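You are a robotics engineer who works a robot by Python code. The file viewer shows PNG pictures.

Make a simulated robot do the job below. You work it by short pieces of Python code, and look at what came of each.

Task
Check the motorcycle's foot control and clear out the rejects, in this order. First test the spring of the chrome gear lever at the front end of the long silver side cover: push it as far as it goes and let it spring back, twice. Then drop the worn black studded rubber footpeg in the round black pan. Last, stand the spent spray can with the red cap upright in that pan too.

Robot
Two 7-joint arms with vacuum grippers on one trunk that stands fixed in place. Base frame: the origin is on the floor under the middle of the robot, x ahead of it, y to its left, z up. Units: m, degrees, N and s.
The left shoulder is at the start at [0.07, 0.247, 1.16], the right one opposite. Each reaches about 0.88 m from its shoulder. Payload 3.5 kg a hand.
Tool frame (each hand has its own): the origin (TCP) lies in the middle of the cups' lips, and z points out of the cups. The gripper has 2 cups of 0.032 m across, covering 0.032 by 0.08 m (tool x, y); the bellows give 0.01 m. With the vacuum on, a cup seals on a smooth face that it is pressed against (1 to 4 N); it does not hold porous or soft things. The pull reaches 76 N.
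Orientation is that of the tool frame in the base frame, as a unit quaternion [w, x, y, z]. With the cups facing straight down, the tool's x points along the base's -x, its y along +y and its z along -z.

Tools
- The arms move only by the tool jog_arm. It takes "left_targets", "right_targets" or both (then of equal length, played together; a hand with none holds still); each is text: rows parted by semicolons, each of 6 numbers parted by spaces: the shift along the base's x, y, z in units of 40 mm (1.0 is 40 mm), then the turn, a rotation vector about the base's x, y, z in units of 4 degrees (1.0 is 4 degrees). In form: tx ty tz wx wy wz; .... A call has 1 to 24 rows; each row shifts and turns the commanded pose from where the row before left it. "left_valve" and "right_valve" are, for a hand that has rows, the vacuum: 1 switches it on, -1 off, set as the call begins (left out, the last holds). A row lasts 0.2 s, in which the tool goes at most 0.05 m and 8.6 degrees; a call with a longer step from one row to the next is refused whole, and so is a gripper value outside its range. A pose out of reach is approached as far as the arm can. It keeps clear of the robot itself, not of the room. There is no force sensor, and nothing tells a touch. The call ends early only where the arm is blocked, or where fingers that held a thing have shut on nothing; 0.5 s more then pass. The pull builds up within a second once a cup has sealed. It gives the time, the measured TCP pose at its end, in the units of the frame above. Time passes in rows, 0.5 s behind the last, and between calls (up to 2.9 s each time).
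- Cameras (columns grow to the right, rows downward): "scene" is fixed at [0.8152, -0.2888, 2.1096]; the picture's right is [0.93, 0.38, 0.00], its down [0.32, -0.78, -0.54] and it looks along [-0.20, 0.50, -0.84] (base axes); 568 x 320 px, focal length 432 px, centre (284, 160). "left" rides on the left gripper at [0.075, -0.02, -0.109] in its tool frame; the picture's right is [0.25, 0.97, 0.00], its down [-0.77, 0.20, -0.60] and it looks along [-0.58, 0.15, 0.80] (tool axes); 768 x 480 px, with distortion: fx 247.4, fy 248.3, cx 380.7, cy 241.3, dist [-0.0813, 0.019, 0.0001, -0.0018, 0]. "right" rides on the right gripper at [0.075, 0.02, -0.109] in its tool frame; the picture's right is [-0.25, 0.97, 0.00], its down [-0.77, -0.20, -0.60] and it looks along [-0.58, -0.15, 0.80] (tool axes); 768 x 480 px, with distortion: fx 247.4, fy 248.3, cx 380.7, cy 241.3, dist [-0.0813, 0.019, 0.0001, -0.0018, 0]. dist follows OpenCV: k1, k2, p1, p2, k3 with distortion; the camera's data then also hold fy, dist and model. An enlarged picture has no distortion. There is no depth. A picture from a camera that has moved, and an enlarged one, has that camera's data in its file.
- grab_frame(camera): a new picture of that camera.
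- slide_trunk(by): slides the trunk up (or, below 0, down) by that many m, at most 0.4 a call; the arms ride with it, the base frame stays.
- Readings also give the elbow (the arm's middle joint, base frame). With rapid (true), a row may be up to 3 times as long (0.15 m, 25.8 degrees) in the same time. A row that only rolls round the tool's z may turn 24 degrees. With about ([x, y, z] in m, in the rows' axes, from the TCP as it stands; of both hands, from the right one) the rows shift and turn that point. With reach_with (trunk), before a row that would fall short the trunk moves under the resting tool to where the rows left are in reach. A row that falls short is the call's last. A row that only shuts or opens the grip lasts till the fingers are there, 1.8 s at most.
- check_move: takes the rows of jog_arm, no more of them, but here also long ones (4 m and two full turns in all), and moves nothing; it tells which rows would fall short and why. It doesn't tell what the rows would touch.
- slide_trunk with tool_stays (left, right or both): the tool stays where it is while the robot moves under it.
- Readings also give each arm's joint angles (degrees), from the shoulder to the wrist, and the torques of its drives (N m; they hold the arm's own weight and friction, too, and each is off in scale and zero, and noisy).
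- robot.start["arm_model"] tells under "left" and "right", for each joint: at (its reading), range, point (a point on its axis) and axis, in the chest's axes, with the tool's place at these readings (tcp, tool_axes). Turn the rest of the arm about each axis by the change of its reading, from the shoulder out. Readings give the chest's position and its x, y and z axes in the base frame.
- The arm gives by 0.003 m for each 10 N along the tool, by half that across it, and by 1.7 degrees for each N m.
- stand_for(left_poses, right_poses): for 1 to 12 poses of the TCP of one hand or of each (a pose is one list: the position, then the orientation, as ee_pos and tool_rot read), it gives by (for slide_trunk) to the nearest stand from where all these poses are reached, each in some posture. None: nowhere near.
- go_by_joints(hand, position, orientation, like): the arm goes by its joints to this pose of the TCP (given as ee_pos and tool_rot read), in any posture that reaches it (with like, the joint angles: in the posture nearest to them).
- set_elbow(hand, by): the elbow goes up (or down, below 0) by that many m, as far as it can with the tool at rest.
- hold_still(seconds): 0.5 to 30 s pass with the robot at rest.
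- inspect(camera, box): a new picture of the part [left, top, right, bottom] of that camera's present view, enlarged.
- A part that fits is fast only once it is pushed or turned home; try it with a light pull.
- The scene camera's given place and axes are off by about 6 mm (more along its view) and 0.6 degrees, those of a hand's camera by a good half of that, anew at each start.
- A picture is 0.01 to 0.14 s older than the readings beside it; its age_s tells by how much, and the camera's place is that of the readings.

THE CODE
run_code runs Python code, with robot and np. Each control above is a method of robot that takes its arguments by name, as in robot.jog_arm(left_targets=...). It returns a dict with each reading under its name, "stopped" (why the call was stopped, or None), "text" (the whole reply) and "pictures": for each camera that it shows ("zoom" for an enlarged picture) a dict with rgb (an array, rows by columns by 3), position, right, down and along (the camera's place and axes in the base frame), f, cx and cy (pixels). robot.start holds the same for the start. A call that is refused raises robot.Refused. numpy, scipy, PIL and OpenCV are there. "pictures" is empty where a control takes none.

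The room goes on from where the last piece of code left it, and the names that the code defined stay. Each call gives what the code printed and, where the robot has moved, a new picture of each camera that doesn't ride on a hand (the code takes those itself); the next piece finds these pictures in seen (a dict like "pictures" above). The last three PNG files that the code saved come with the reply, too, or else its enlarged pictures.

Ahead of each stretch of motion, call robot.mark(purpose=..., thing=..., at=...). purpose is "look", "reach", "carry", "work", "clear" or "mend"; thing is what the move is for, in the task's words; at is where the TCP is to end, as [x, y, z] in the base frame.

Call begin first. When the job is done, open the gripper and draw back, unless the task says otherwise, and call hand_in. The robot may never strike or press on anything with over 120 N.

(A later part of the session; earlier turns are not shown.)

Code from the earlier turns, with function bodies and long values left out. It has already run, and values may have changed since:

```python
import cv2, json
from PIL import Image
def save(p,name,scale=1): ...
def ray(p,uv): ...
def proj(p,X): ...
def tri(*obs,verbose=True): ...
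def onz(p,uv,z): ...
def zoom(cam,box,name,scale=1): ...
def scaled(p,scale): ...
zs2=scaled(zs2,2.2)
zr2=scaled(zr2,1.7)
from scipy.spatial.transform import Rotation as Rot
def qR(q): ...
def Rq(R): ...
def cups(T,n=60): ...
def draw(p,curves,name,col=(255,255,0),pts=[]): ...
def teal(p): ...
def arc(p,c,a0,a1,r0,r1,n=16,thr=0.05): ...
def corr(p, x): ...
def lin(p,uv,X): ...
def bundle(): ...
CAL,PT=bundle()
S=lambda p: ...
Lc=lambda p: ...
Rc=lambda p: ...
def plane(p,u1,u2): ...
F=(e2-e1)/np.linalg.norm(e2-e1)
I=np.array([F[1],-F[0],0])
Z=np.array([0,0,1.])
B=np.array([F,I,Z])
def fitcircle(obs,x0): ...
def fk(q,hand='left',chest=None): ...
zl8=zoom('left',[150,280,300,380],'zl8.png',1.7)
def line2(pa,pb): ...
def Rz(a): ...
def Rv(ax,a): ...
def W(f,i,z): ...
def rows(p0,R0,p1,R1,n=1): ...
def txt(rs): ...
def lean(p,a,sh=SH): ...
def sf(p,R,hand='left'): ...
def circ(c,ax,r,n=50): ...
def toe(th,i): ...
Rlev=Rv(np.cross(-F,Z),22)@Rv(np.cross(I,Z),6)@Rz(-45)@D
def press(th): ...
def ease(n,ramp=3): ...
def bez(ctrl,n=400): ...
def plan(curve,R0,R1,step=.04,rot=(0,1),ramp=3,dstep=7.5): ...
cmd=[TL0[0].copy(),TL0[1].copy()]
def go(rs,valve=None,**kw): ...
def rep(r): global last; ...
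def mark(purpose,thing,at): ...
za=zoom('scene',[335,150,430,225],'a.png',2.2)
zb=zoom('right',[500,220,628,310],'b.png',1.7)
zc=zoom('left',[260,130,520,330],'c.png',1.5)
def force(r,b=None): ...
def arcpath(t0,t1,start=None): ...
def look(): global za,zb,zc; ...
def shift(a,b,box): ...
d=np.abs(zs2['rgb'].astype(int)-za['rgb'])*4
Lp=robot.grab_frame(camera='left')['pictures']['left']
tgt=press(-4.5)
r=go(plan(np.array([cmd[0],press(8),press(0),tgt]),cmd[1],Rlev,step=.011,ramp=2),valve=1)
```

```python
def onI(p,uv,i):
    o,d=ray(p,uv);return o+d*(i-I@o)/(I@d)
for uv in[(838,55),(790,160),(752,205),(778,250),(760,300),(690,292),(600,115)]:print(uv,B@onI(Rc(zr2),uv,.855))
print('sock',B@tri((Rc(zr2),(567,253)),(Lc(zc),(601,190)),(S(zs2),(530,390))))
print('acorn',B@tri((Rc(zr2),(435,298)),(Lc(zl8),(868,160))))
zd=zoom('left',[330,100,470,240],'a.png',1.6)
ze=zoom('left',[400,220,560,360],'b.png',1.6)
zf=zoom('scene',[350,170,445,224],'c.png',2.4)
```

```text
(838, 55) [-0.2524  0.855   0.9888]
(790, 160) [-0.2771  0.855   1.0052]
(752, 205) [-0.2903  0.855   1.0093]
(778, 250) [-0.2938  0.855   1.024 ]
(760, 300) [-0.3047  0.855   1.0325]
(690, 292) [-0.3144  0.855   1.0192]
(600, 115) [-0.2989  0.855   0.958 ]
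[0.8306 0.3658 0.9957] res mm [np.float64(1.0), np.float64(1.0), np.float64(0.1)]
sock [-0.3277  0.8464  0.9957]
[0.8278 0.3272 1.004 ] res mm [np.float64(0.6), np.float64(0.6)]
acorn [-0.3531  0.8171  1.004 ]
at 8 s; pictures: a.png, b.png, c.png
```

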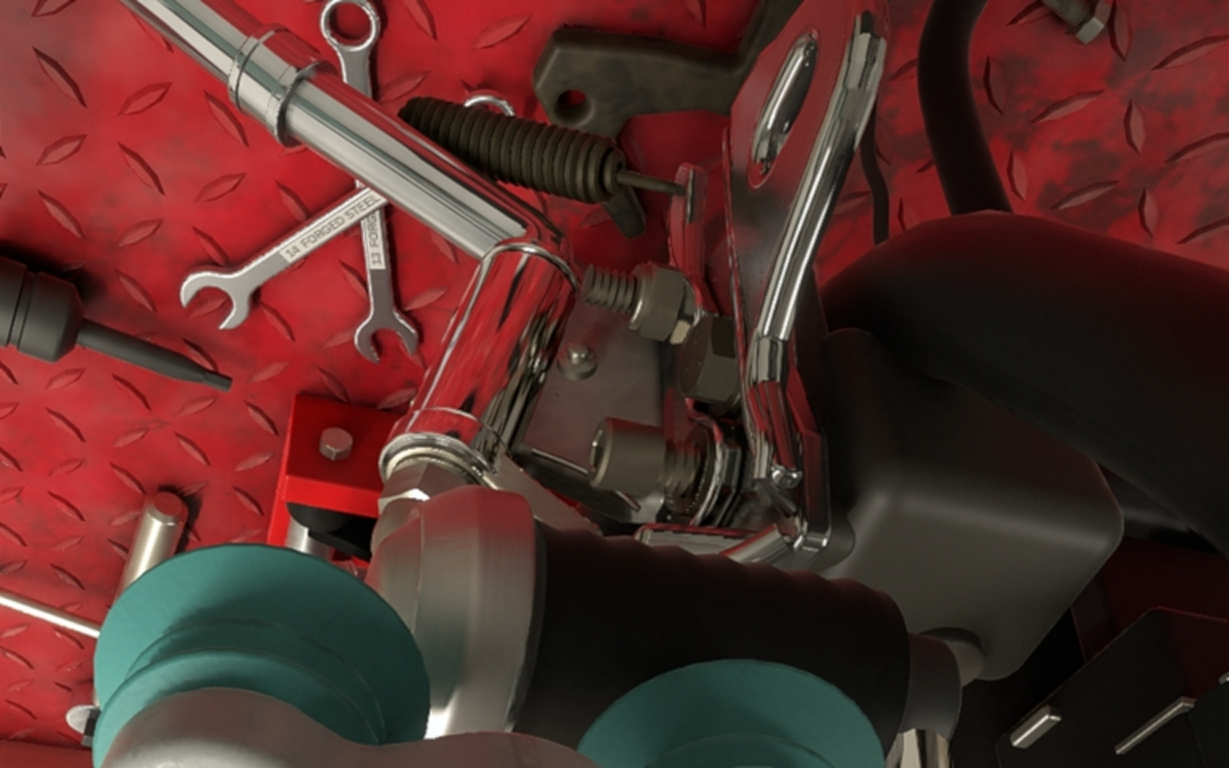

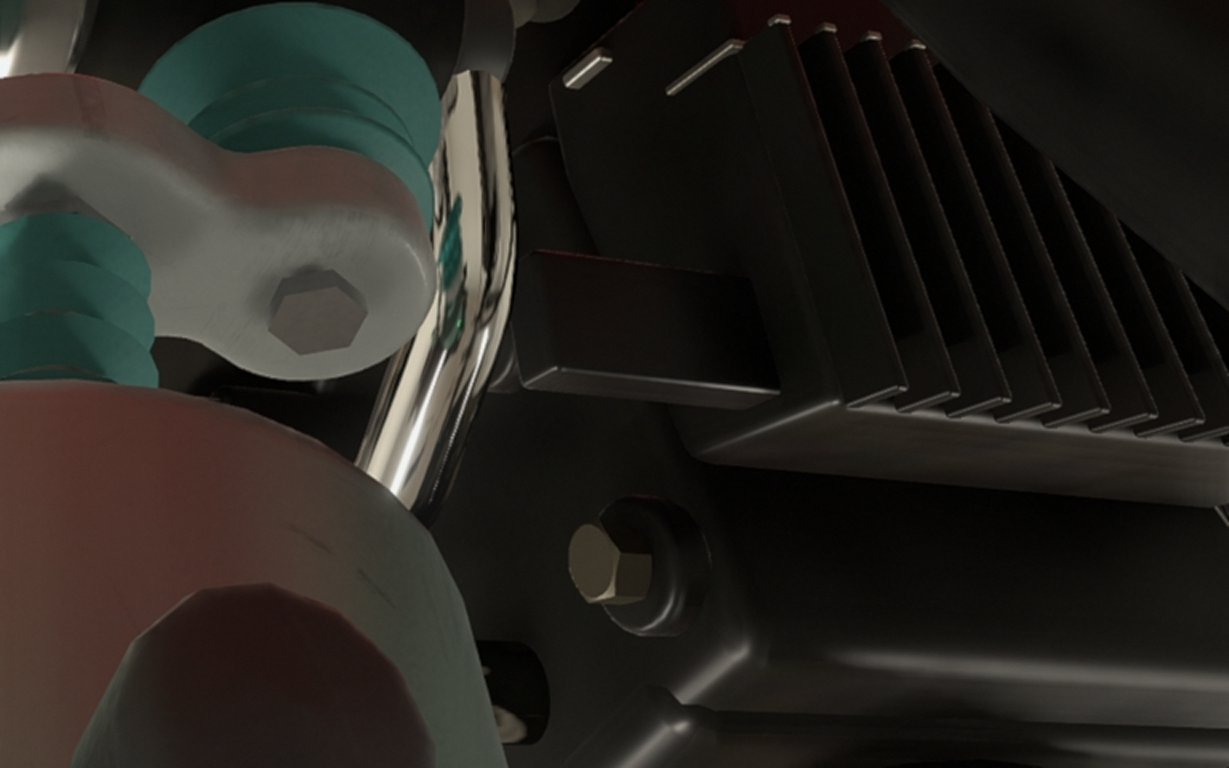

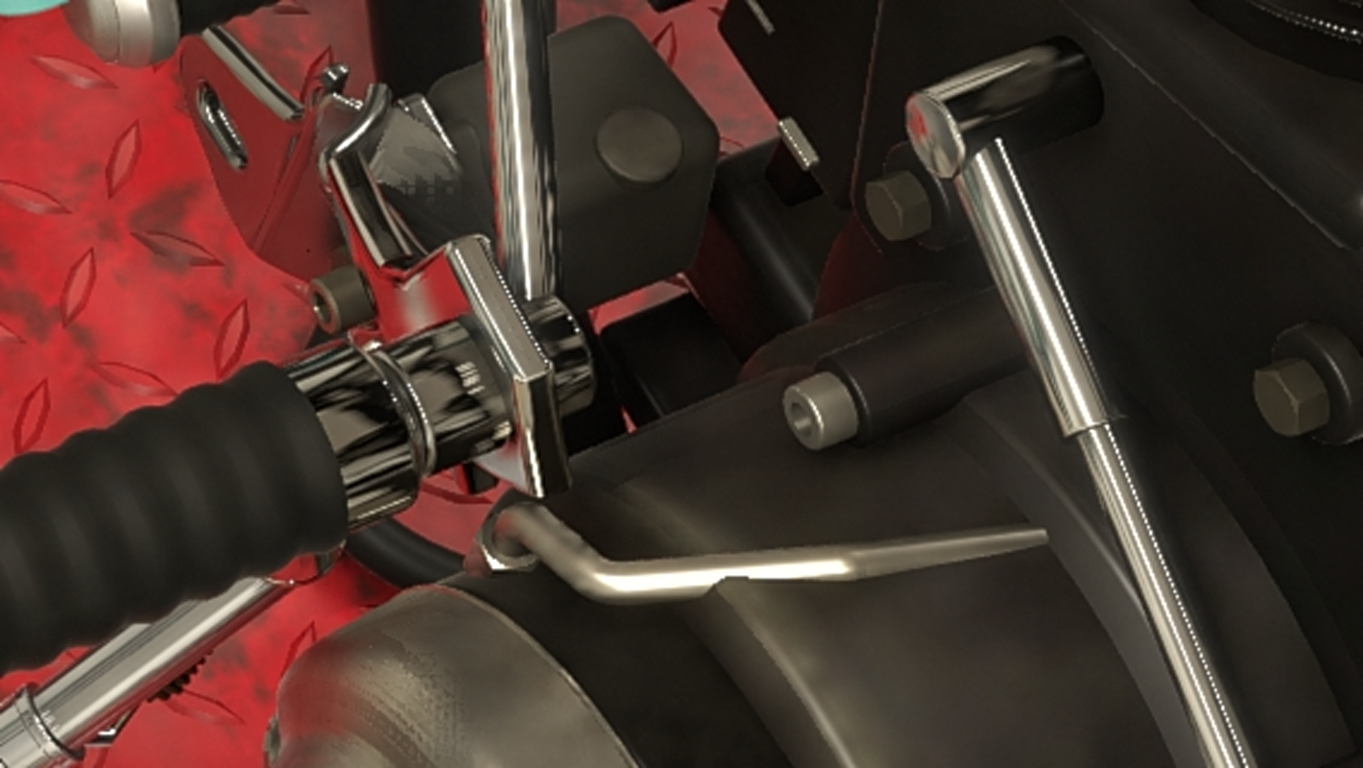

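```python
def cyl(c,r,z0,z1,n=16,m=4):
    a=np.linspace(0,2*np.pi,n,endpoint=False)
    return np.array([[c[0]+rr*np.cos(t),c[1]+rr*np.sin(t),z] for t in a for z in np.linspace(z0,z1,m) for rr in(r,r/2)])
G=np.vstack([cyl((0,.024),.016,0,-.03),cyl((0,-.024),.016,0,-.03),cyl((0,0),.016,-.02,-.05),cyl((0,0),.031,-.052,-.1),cyl((0,0),.045,-.1,-.14),cyl((0,0),.06,-.14,-.24),
 np.array([[x,y,z] for x in(-.03,-.045,-.062) for y in(-.02,0,.02) for z in(-.05,-.08,-.11)]),np.array([[0,y,z] for y in(-.03,-.05) for z in(-.04,-.07)])])
def segd(Pp,a,b):
    t=np.clip((Pp-a)@(b-a)/((b-a)@(b-a)),0,1);return np.linalg.norm(Pp-a-np.outer(t,b-a),axis=1)
OB={'toe':(toe(0,.818),toe(0,.86),.016),'tube1':(toe(0,.868),W(-.2865,.867,1.103),.008),'tube2':(W(-.318,.865,1.124),W(-.2865,.867,1.103),.008),
'down':(W(-.26,.897,1.025),W(-.05,.9456,1.5),.016),'footpeg':(W(-.3935,.71,1.096),W(-.3935,.84,1.093),.021),'br1':(W(-.257,.858,.985),W(-.29,.858,1.005),.007),'br2':(W(-.295,.856,1.02),W(-.35,.842,1.05),.008),'acorn':(W(-.353,.817,1.004),W(-.353,.84,.95),.014),
'stand':(PT['stand'],W(-.353,.84,.95),.01)}
def clear(rs,p=None,R=None):
    p=cmd[0].copy() if p is None else p;R=cmd[1].copy() if R is None else R;out={k:[] for k in OB}
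    for x in rs:
        for j in range(2):
            p=p+.02*x[:3];R=Rot.from_rotvec(np.radians(2*x[3:])).as_matrix()@R;Q=p+G@R.T
            for k,(a,b,r) in OB.items():out[k].append(segd(Q,a,b).min()-r)
    print({k:round(1000*min(v)) for k,v in out.items()});return out
def Rup_(L,psi):
    L,psi=np.radians([L,psi]);z=np.sin(L)*(-np.cos(psi)*F+np.sin(psi)*I)-np.cos(L)*Z;y=np.cos(psi)*I+np.sin(psi)*F
    return np.c_[np.cross(y,z),y,z]
Rup=Rup_(80,15)
def lift(th,gap=0): return toe(-th,.829)-.024*Rup[:,1]+.011*Rup[:,2]+(.030+gap)*Rup[:,0]
under=lift(0,.007)
curve=bez([cmd[0],cmd[0]+.05*F+.005*Z-.005*I,under+.075*F-.005*Z-.005*I,under])
rs=plan(curve,cmd[1],Rup,step=.02,rot=(0,.85))
o=clear(rs);print(len(rs),np.round(np.array(o['toe'])*1000),B@under)
rs2=plan(np.array([under]+[lift(t) for t in np.linspace(0,40,30)]),Rup,Rup,step=.02)
clear(rs2,under,Rup)
print(robot.check_move(left_targets=txt(rs+rs2))['text'])
```

```text
{'toe': 5, 'tube1': 10, 'tube2': 10, 'down': 37, 'footpeg': 82, 'br1': 20, 'br2': 13, 'acorn': 53, 'stand': 89}
13 [ 7.  7.  9. 10. 12. 15. 16. 19. 20. 22. 22. 23. 22. 21. 19. 18. 15. 13.
 11.  9.  8.  7.  7.  6.  5.  5.] [-0.291   0.807   1.0337]
{'toe': -15, 'tube1': 13, 'tube2': 13, 'down': 40, 'footpeg': 60, 'br1': 21, 'br2': 13, 'acorn': 54, 'stand': 90}
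every row is in reach
at 8 s; pictures: scene
```

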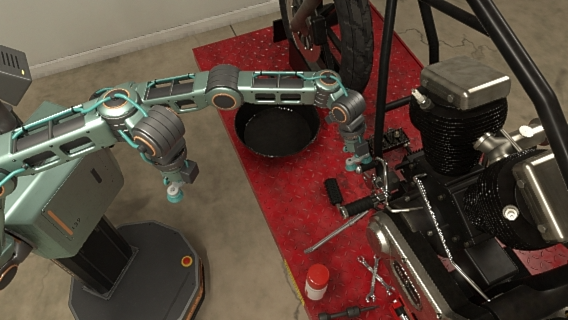

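```python
mark('reach','chrome gear lever',under)
r=go(rs,valve=-1);base=last
def look():
    global za,zb,zc
    za=zoom('scene',[335,150,430,225],'a.png',2.2)
    zb=zoom('right',[520,220,648,310],'b.png',1.7)
    zc=zoom('left',[260,130,520,330],'c.png',1.5)
    pts=[toe(-t,.8044) for t in range(0,41,5)]
    draw(S(za),[],'a.png',pts=pts);draw(Rc(zb),[],'b.png',pts=pts)
look()
```

```text
t: 10.9
left_ee_pos: [0.778, 0.3645, 1.0347]
left_tool_rot: [0.62, 0.199, 0.74, -0.168]
left_joint angles: [111.9, 26.7, -8.5, 63.6, -58.4, 12.7, -38.0]
left_joint torques: [21.27, -3.46, 1.82, -5.52, -1.1, 0.66, -0.07]
left_elbow: [0.3751, 0.4107, 1.2504]
right_ee_pos: [0.4579, 0.0307, 1.3332]
right_tool_rot: [0.0, 0.0, 1.0, 0.001]
right_joint angles: [163.6, -17.2, 37.1, 63.9, 49.3, -94.2, -9.1]
right_joint torques: [11.36, 10.66, -0.71, -6.97, -0.07, -0.03, -0.08]
right_elbow: [0.1859, -0.1229, 1.4756]
left joints allow a turn about the tool's z of: [360.0, -290.0]
trunk travel left (down, up): [-0.656, 0.184]
chest position: [-0.0005, -0.0006, 1.1591]
chest axes: [[1.0, 0.0001, -0.0003], [-0.0001, 1.0, -0.0004], [0.0003, 0.0004, 1.0]]
cmd [0.7767 0.364  1.0337] err tool mm [-1.1797  1.0482  0.6391] rot err [ 0.1482  0.056  -0.0832]
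at 11 s; pictures: scene, c.png, a.png, b.png
```

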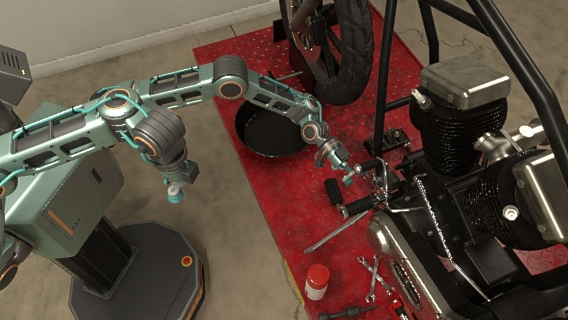

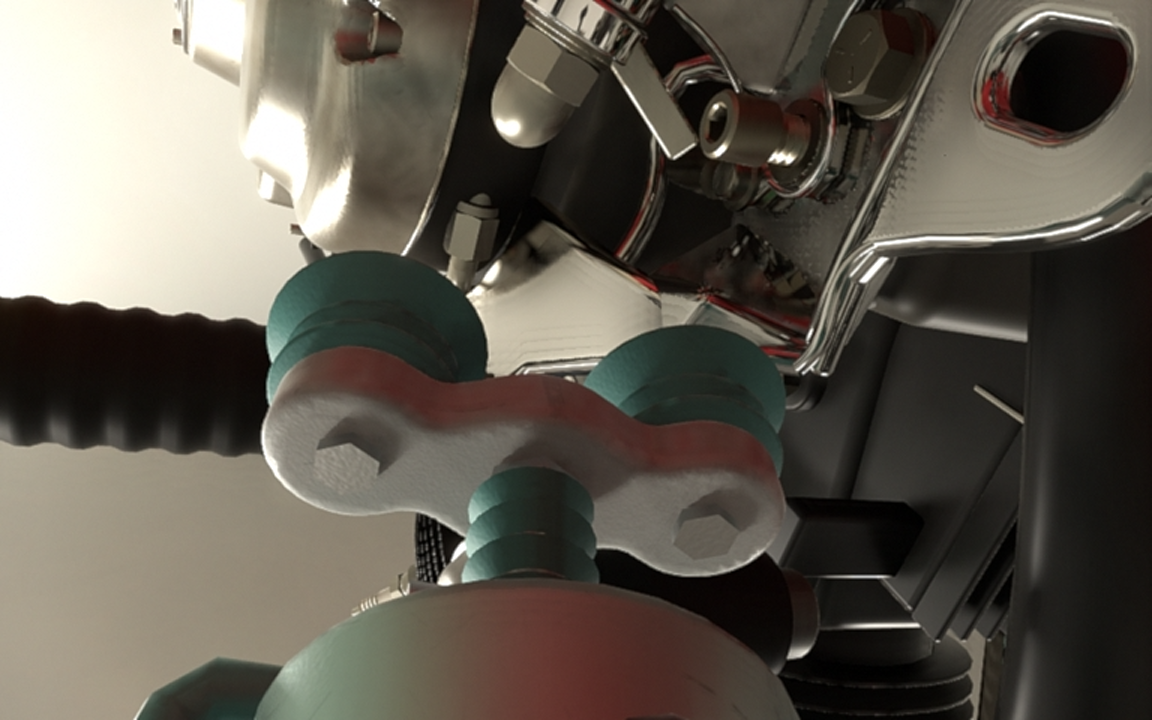

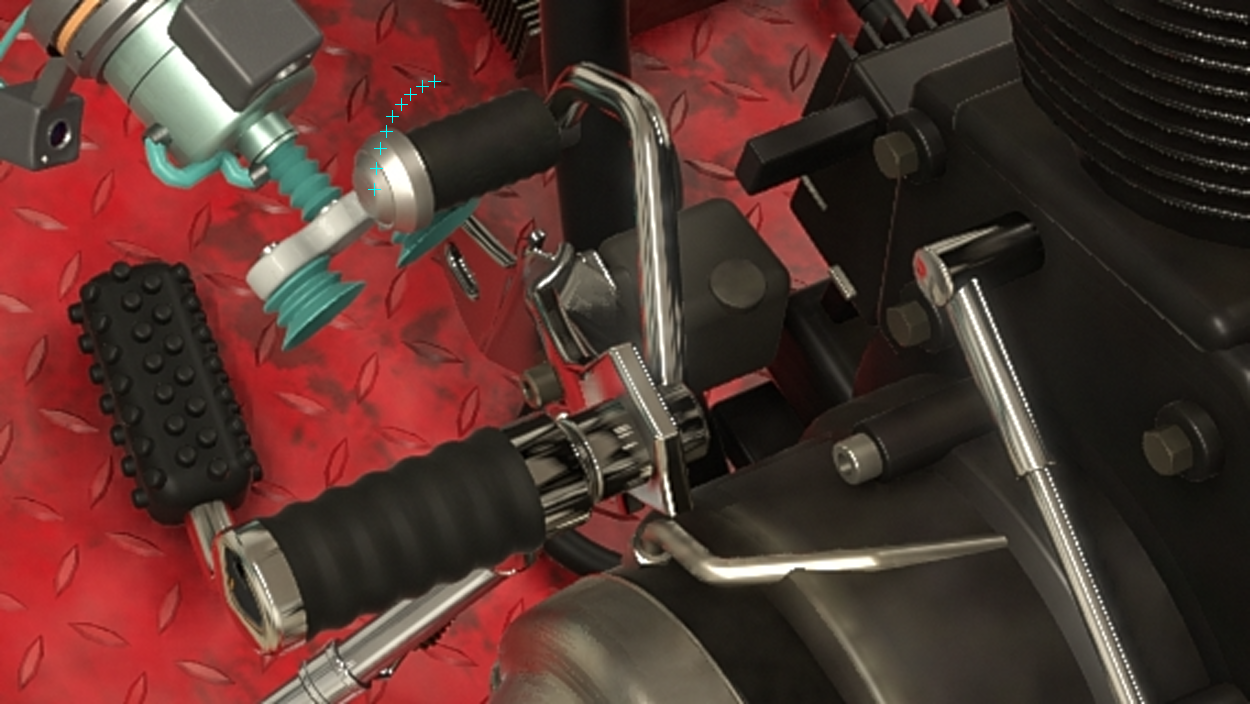

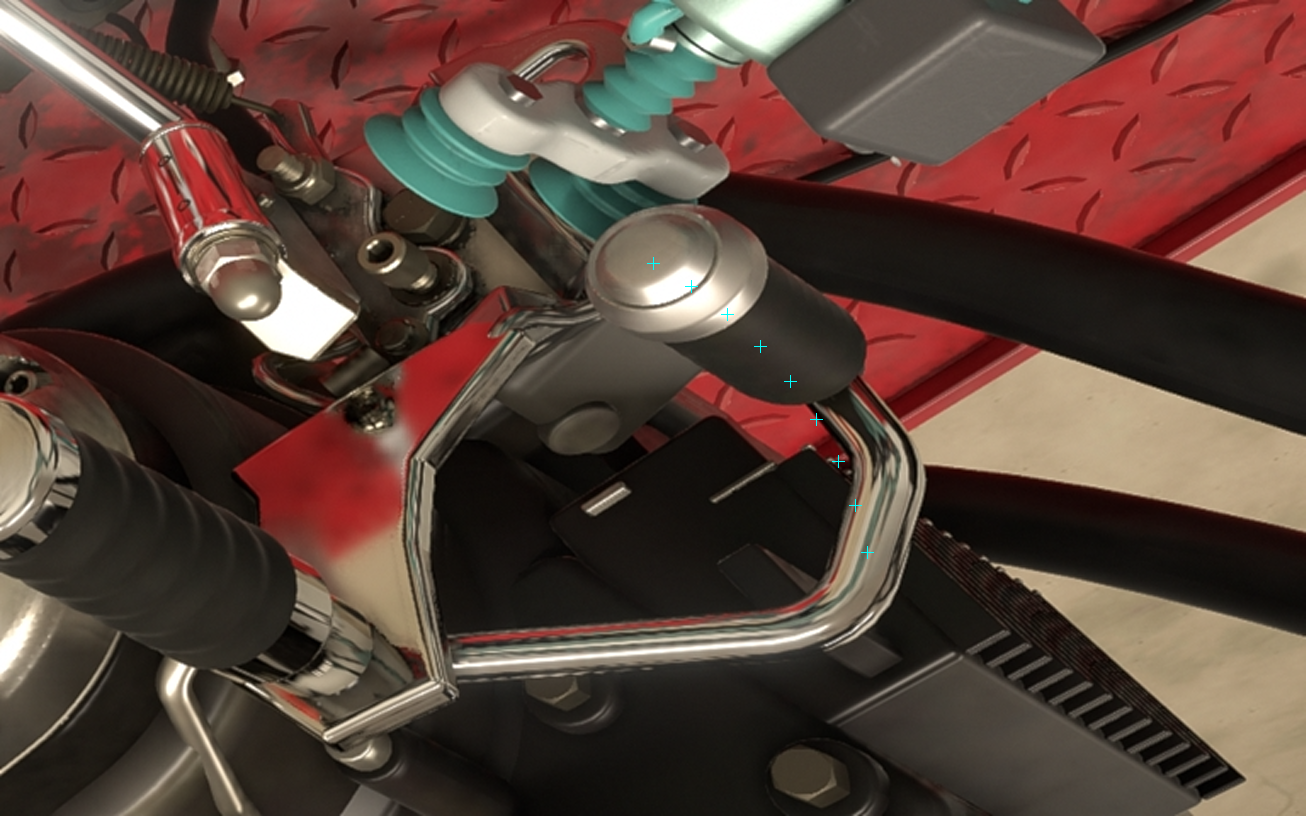

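```python
def uppath(t0,t1):return np.array([cmd[0]]+[lift(t) for t in np.linspace(t0,t1,30)])
mark('work','chrome gear lever',lift(10))
r=go(plan(uppath(0,10),cmd[1],Rup,step=.01,ramp=2))
force(r);look()
```

```text
t: 12.0
left_ee_pos: [0.7784, 0.3664, 1.0568]
left_tool_rot: [0.619, 0.197, 0.741, -0.17]
left_joint angles: [115.4, 26.5, -9.4, 65.4, -57.7, 11.5, -36.8]
left_joint torques: [26.97, -4.43, 4.71, -9.61, -2.36, 2.12, -0.17]
left_elbow: [0.3708, 0.4118, 1.2668]
right_ee_pos: [0.4594, 0.032, 1.3357]
right_tool_rot: [-0.001, -0.001, 1.0, 0.0]
right_joint angles: [163.6, -17.2, 37.0, 63.8, 49.3, -94.3, -9.1]
right_joint torques: [11.88, 10.5, -0.47, -6.84, 0.0, 0.0, -0.07]
right_elbow: [0.1859, -0.1229, 1.4756]
left joints allow a turn about the tool's z of: [360.0, -290.0]
trunk travel left (down, up): [-0.656, 0.184]
chest position: [0.0018, 0.0021, 1.1598]
chest axes: [[1.0, 0.0002, -0.0009], [-0.0002, 1.0, -0.0008], [0.0009, 0.0008, 1.0]]
cmd [0.7764 0.3648 1.0605] err tool mm [3.4562 2.4247 1.5077] rot err [ 0.1791  0.1281 -0.4369]
dtau [ 5.7  -0.97  2.89 -4.09 -1.26  1.46 -0.1 ] force tool [-8.4448  2.4148  3.6363]
at 12 s; pictures: scene, c.png, a.png, b.png
```

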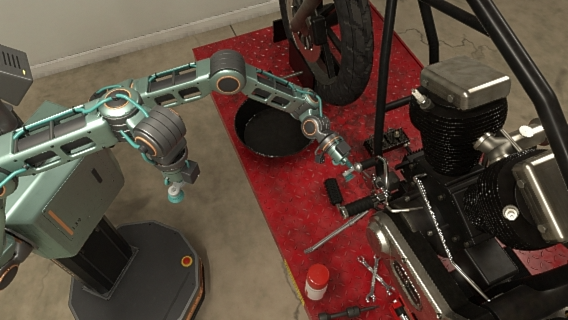

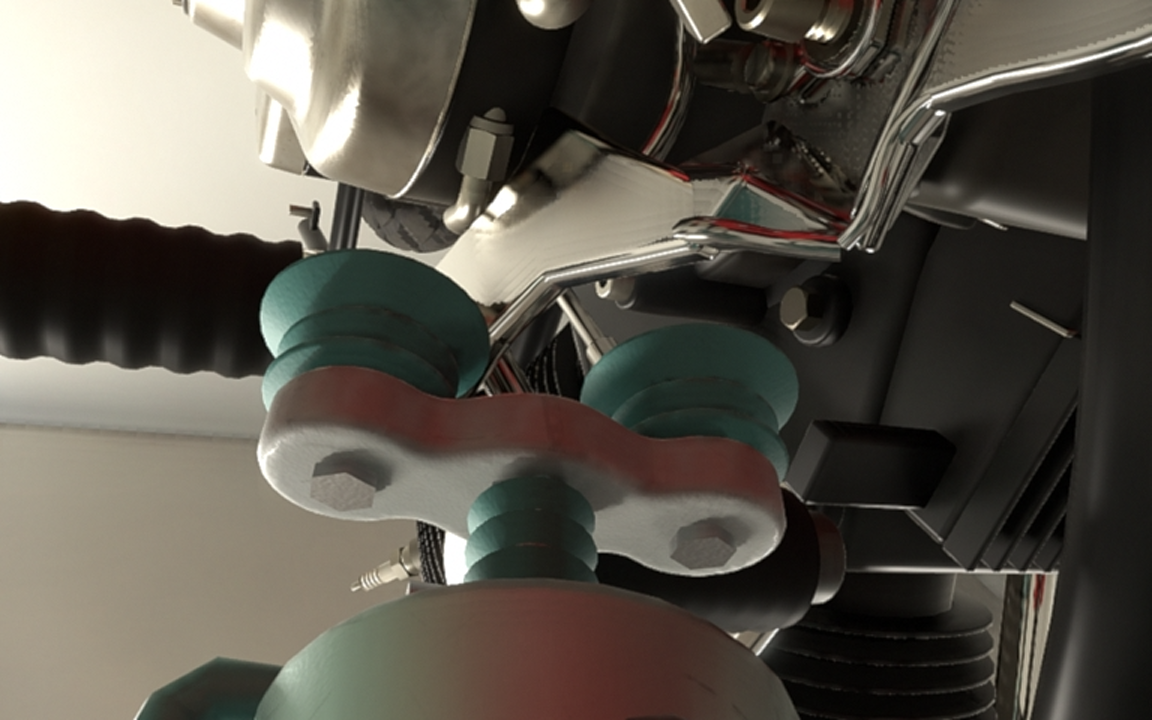

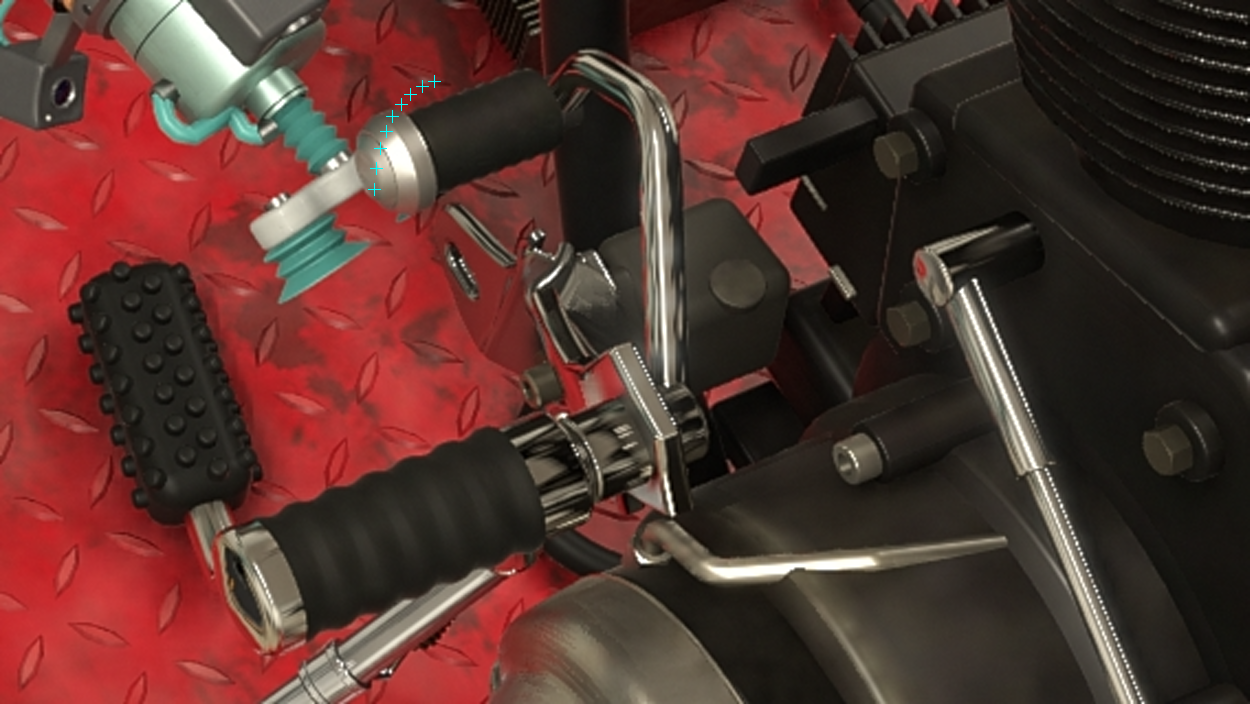

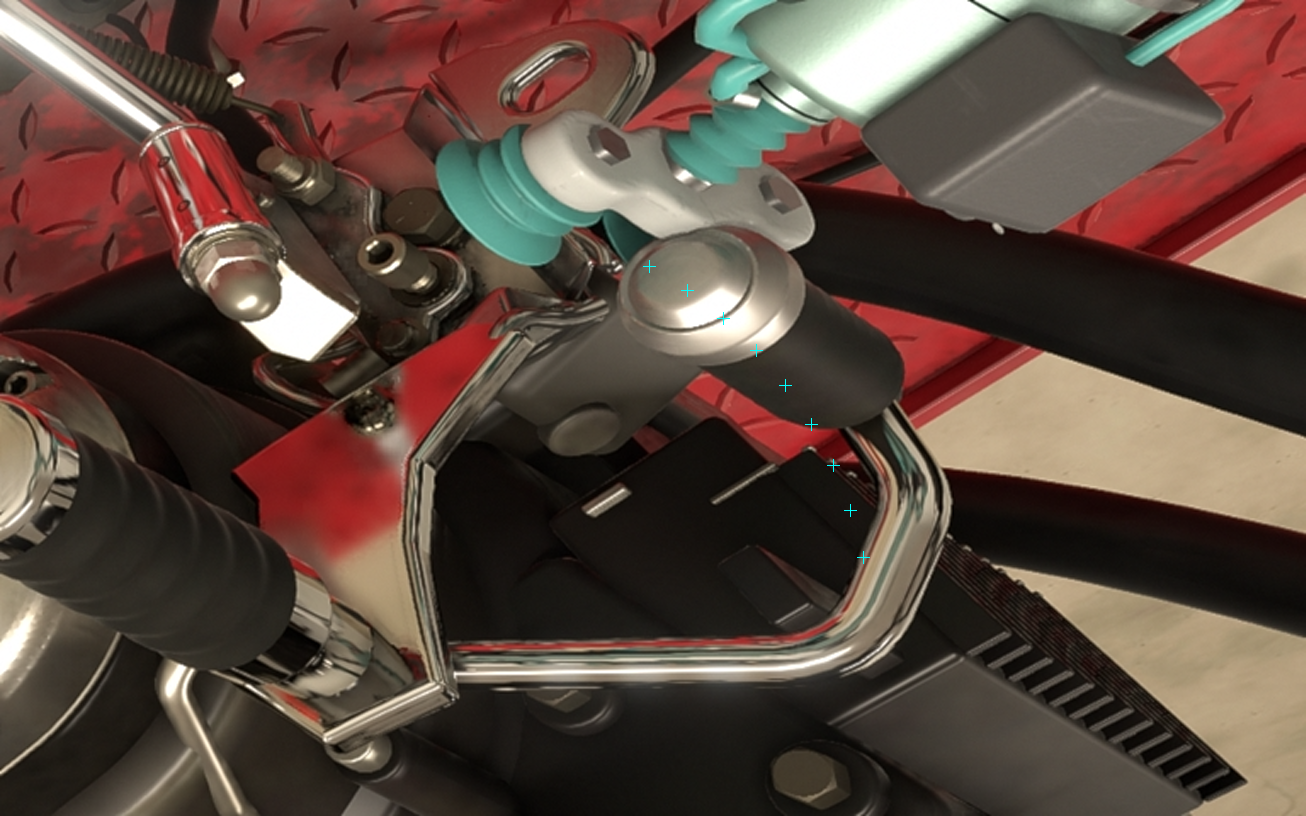

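```python
def angle(p):
    g=lambda p:cv2.GaussianBlur(p['rgb'][...,1].astype(np.float32),(0,0),1.5)
    T=g(zs2)[128:233,370:440];im=g(p);best=[]
    u0=proj(S(zs2),toe(0,.812))
    for t in np.arange(-3,50,.1):
        d=proj(S(zs2),toe(-t,.812))-u0
        q=cv2.getRectSubPix(im,(70,105),(404.5+d[0],180+d[1]));best.append((np.corrcoef(q.ravel(),T.ravel())[0,1],t))
    c,t=max(best);print('lever angle %.1f (corr %.2f)'%(t,c));return t
angle(za)
mark('work','chrome gear lever',lift(21))
r=go(plan(uppath(10,21),cmd[1],Rup,step=.01,ramp=2))
force(r);look();angle(za)
```

```text
lever angle 4.4 (corr 0.99)
t: 13.3
left_ee_pos: [0.7786, 0.3661, 1.0727]
left_tool_rot: [0.615, 0.19, 0.745, -0.172]
left_joint angles: [117.9, 26.3, -10.0, 66.6, -56.8, 10.4, -35.3]
left_joint torques: [35.07, -6.39, 7.36, -14.35, -3.4, 4.1, -0.48]
left_elbow: [0.3625, 0.4103, 1.2783]
right_ee_pos: [0.4589, 0.0334, 1.333]
right_tool_rot: [-0.001, 0.0, 1.0, 0.0]
right_joint angles: [163.6, -17.2, 37.0, 63.8, 49.3, -94.3, -9.1]
right_joint torques: [11.47, 11.15, -0.35, -6.41, 0.04, 0.06, -0.05]
right_elbow: [0.1859, -0.1229, 1.4756]
left joints allow a turn about the tool's z of: [360.0, -290.0]
trunk travel left (down, up): [-0.656, 0.184]
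chest position: [0.0015, 0.0008, 1.1597]
chest axes: [[1.0, 0.0002, -0.0019], [-0.0002, 1.0, -0.0017], [0.0019, 0.0017, 1.0]]
cmd [0.7778 0.3634 1.0824] err tool mm [9.6218 2.9518 1.1631] rot err [-0.1347  0.5729 -1.3408]
dtau [13.8  -2.93  5.54 -8.83 -2.3   3.44 -0.41] force tool [-19.8242   4.7463   7.2346]
lever angle 12.3 (corr 0.99)
at 13 s; pictures: scene, c.png, a.png, b.png
```

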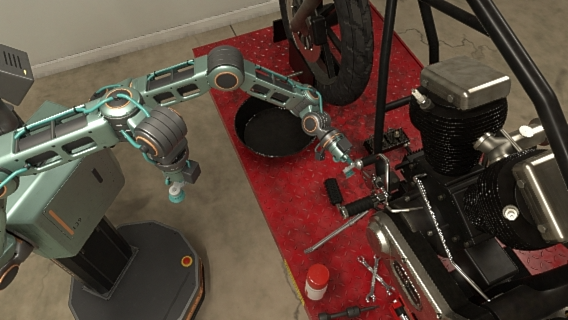

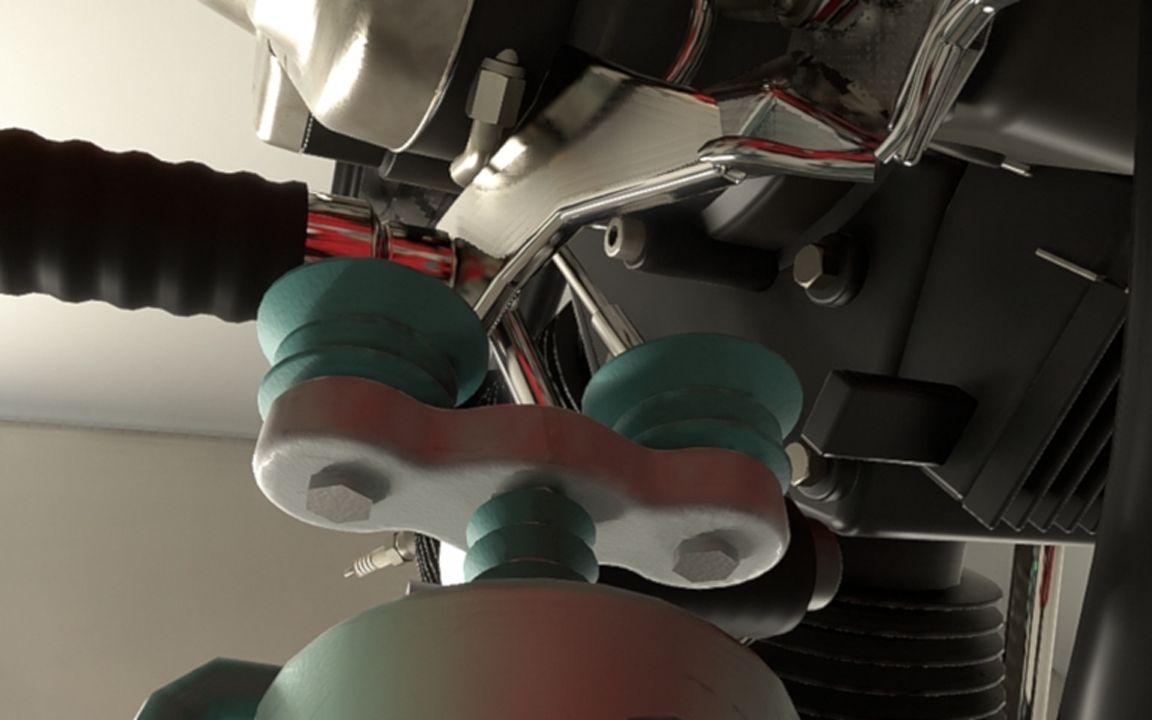

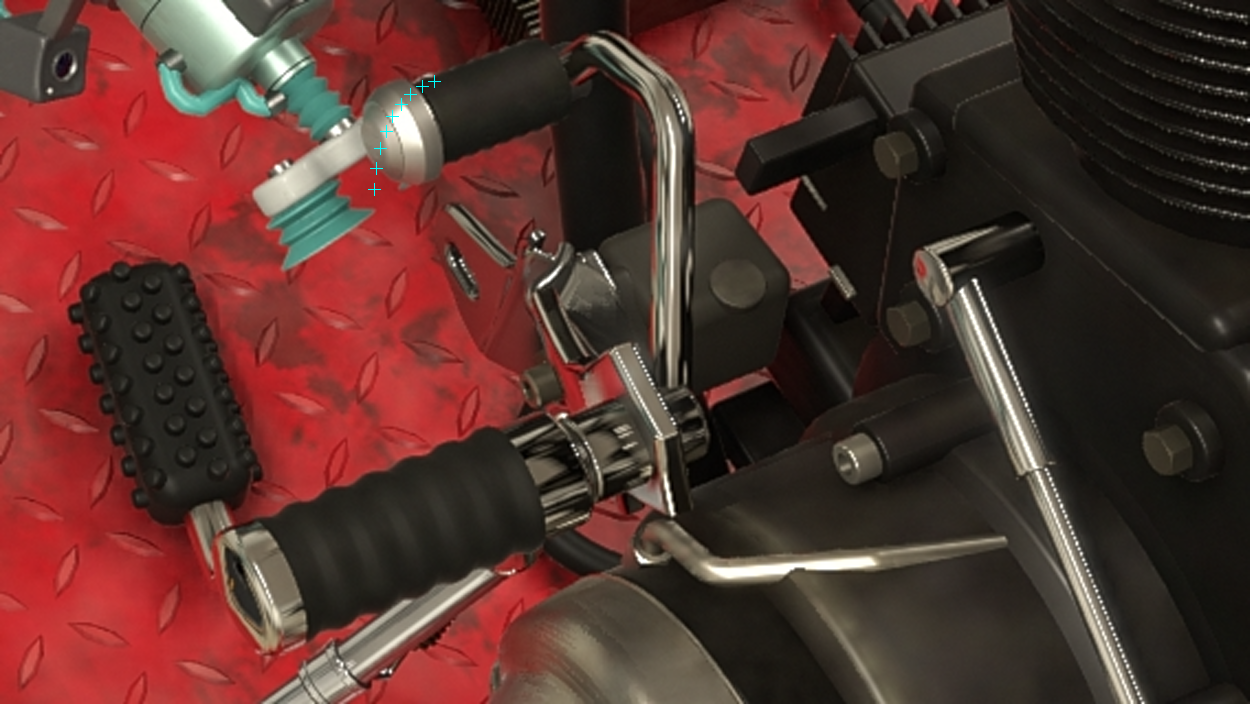

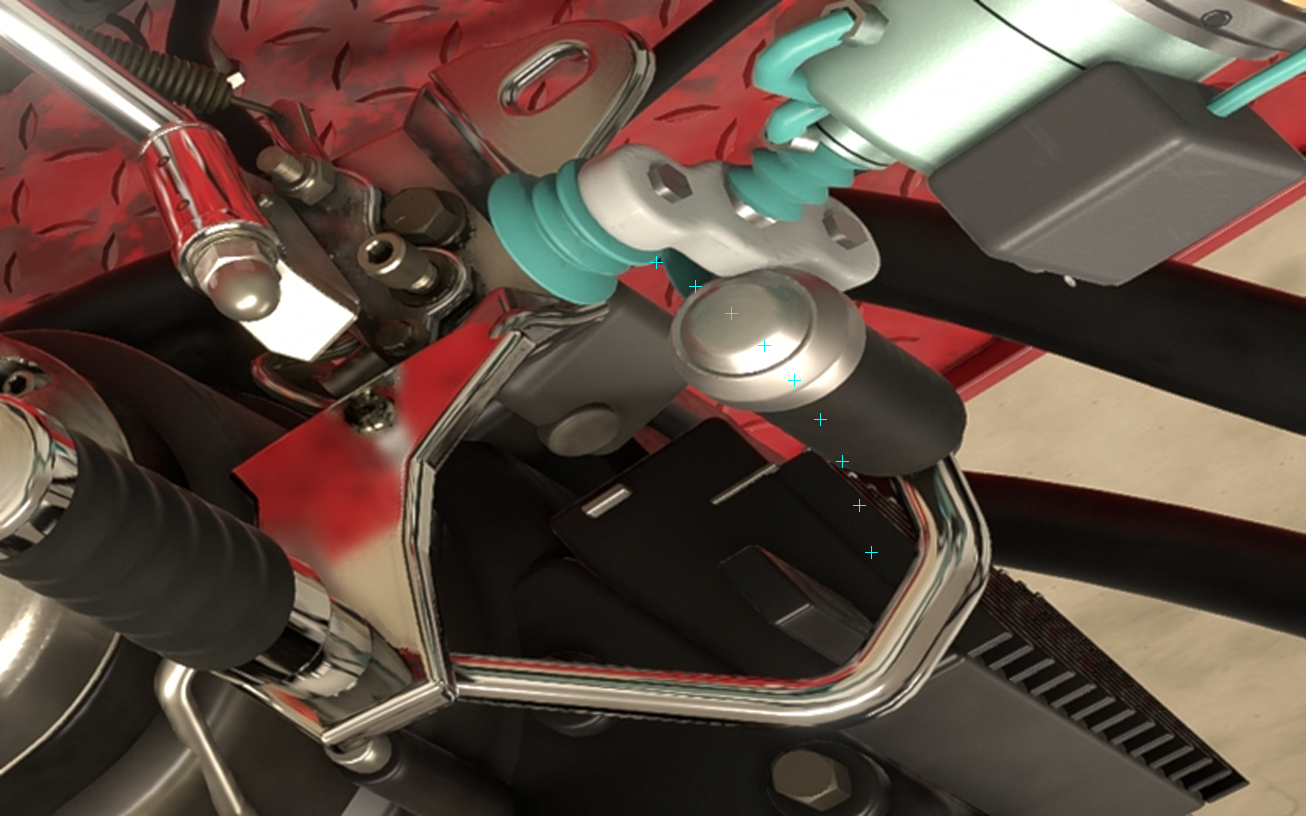

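```python
tgt=lift(21)+.012*Z-.001*F
mark('work','chrome gear lever',tgt)
r=go(rows(cmd[0],cmd[1],tgt,Rup,2))
force(r);look();angle(za)
```

```text
t: 14.1
left_ee_pos: [0.7797, 0.3666, 1.0785]
left_tool_rot: [0.613, 0.188, 0.747, -0.174]
left_joint angles: [119.2, 26.1, -10.2, 67.3, -56.2, 9.9, -34.5]
left_joint torques: [41.49, -7.42, 9.87, -18.17, -4.41, 5.77, -0.65]
left_elbow: [0.3623, 0.4088, 1.2873]
right_ee_pos: [0.4608, 0.0327, 1.3321]
right_tool_rot: [-0.001, 0.0, 1.0, -0.001]
right_joint angles: [163.6, -17.2, 37.0, 63.8, 49.2, -94.4, -9.1]
right_joint torques: [11.87, 10.37, -0.78, -6.83, -0.05, -0.04, -0.06]
right_elbow: [0.1859, -0.1229, 1.4756]
left joints allow a turn about the tool's z of: [360.0, -290.0]
trunk travel left (down, up): [-0.656, 0.184]
chest position: [0.0025, 0.0026, 1.1594]
chest axes: [[1.0, 0.0001, -0.0028], [-0.0001, 1.0, -0.0023], [0.0028, 0.0023, 1.0]]
cmd [0.7785 0.3627 1.0944] err tool mm [15.6957  4.4455  2.104 ] rot err [-0.1     0.8009 -1.7363]
dtau [ 20.22  -3.96   8.05 -12.65  -3.31   5.11  -0.58] force tool [-29.1303   6.0258   8.9195]
lever angle 16.0 (corr 0.98)
at 14 s; pictures: scene, c.png, a.png, b.png
```

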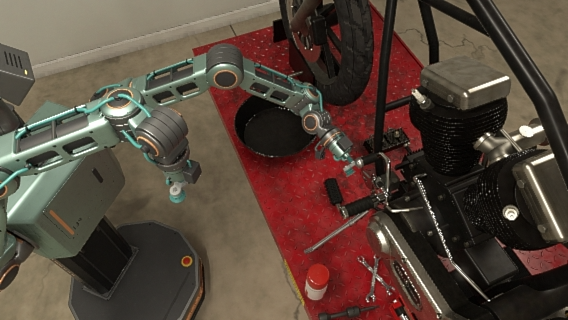

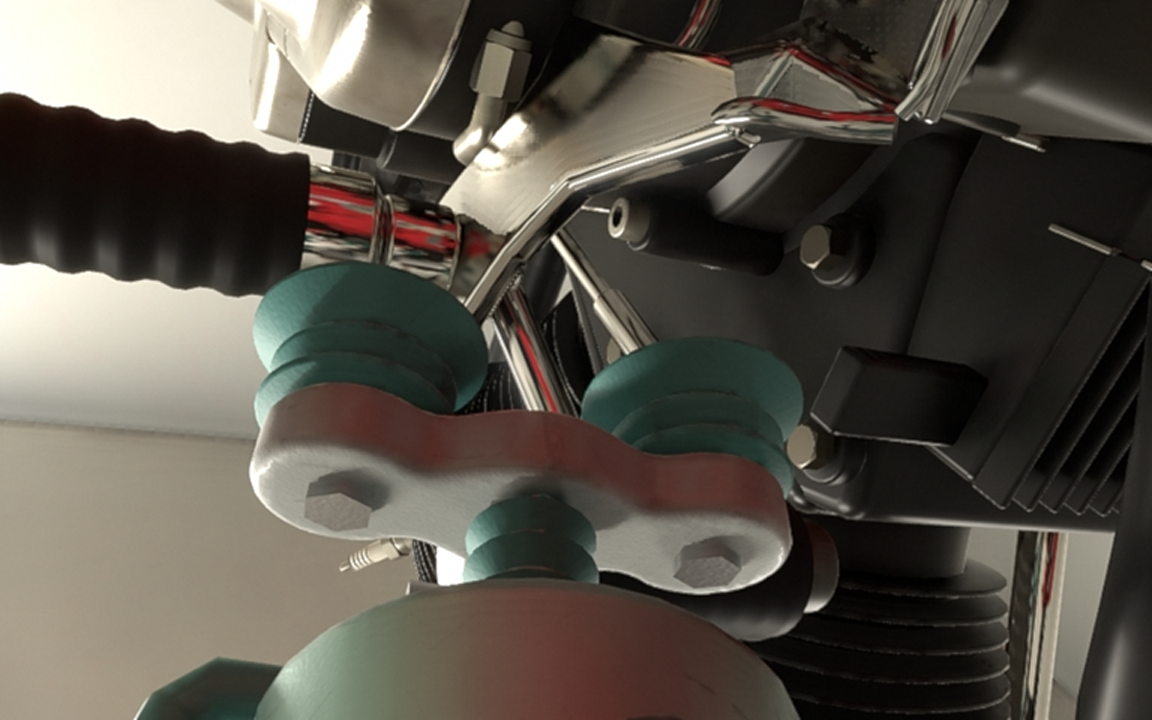

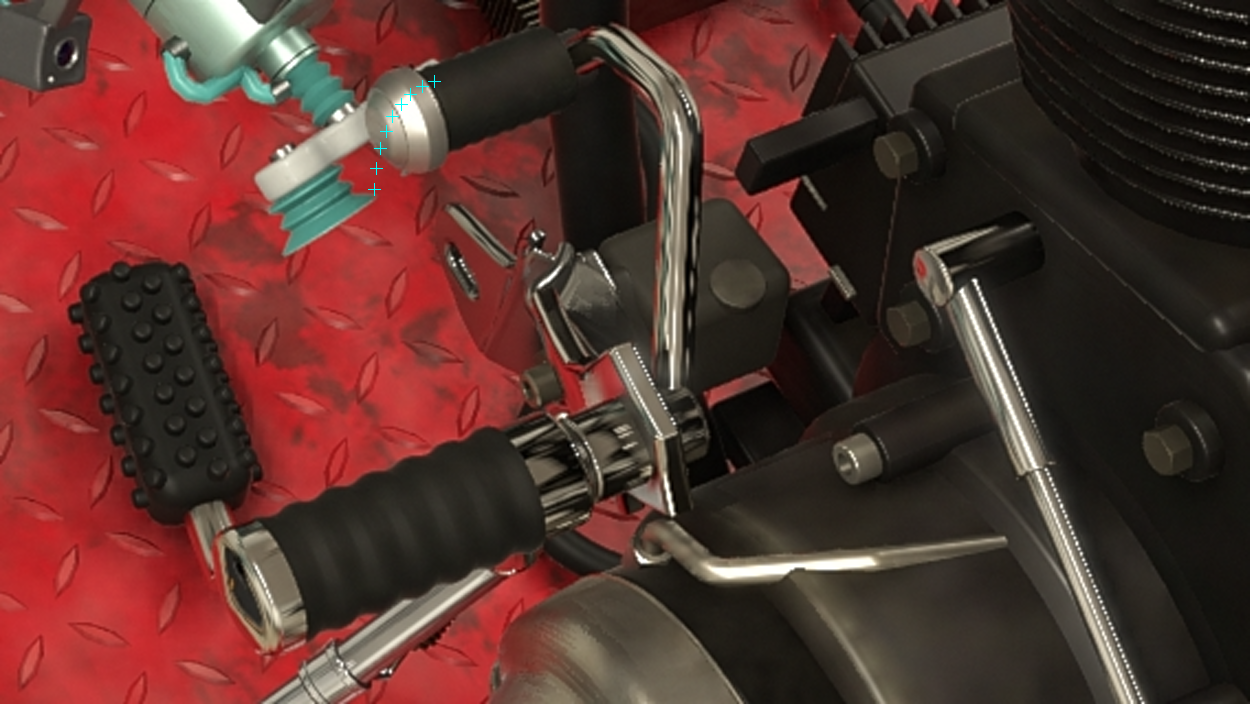

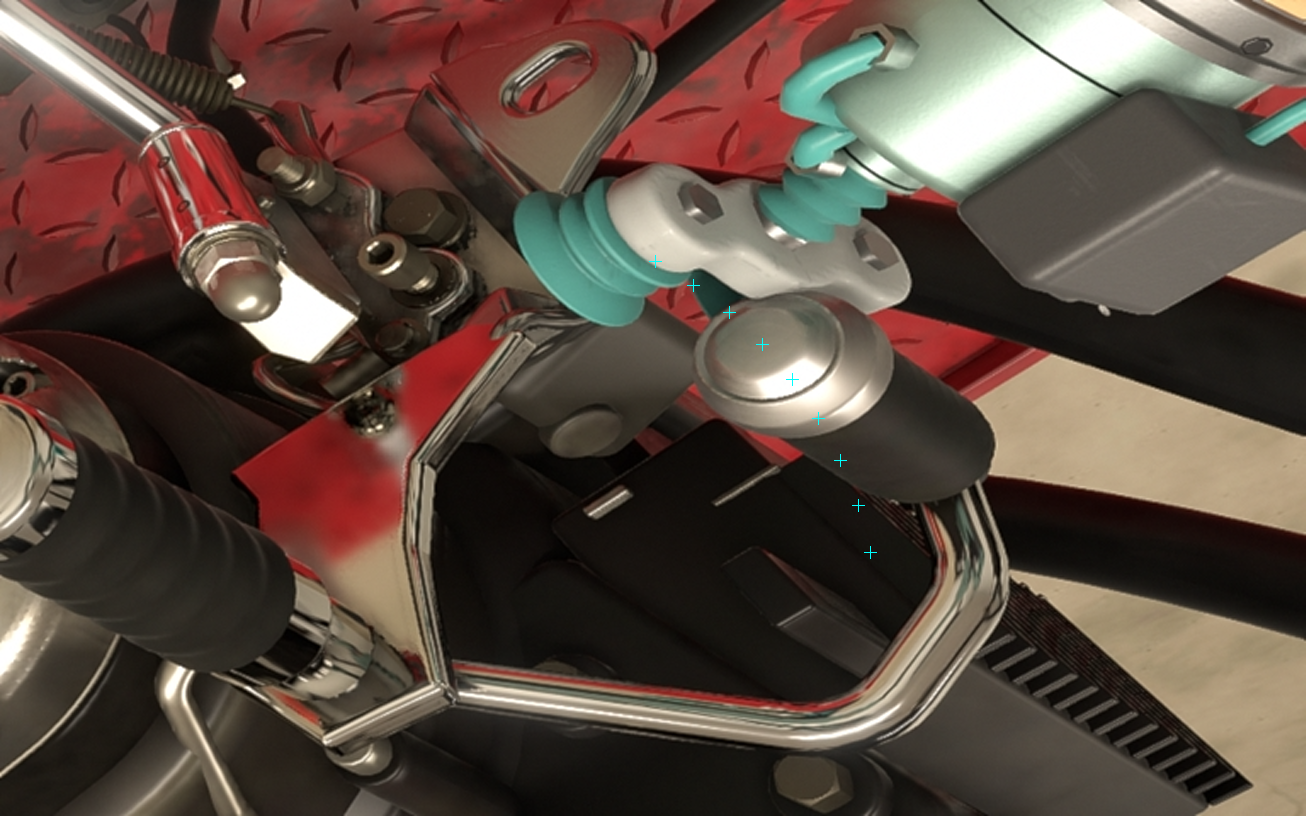

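```python
tgt=tgt+.006*Z-.0005*F
mark('work','chrome gear lever',tgt)
r=go(rows(cmd[0],cmd[1],tgt,Rup,1))
force(r);look();angle(za)
```

```text
t: 14.7
left_ee_pos: [0.7776, 0.3667, 1.0794]
left_tool_rot: [0.611, 0.185, 0.749, -0.177]
left_joint angles: [119.7, 26.1, -10.3, 67.8, -55.9, 9.6, -34.1]
left_joint torques: [47.22, -8.83, 12.19, -21.6, -5.65, 7.06, -0.81]
left_elbow: [0.3628, 0.4077, 1.2912]
right_ee_pos: [0.4624, 0.0341, 1.3327]
right_tool_rot: [-0.001, 0.0, 1.0, -0.002]
right_joint angles: [163.7, -17.2, 37.0, 63.8, 49.2, -94.4, -9.1]
right_joint torques: [11.79, 10.33, -0.58, -7.03, -0.01, 0.03, -0.07]
right_elbow: [0.1859, -0.1229, 1.4756]
left joints allow a turn about the tool's z of: [360.0, -290.0]
trunk travel left (down, up): [-0.656, 0.184]
chest position: [0.0041, 0.0046, 1.1598]
chest axes: [[1.0, 0.0002, -0.0036], [-0.0002, 1.0, -0.0031], [0.0036, 0.0031, 1.0]]
cmd [0.7788 0.3624 1.1004] err tool mm [21.1288  3.9811  0.8154] rot err [-0.0518  0.987  -2.2875]
dtau [ 25.95  -5.37  10.37 -16.08  -4.55   6.4   -0.74] force tool [-37.5209   6.2775  10.425 ]
lever angle 16.0 (corr 0.98)
at 15 s; pictures: scene, c.png, a.png, b.png
```

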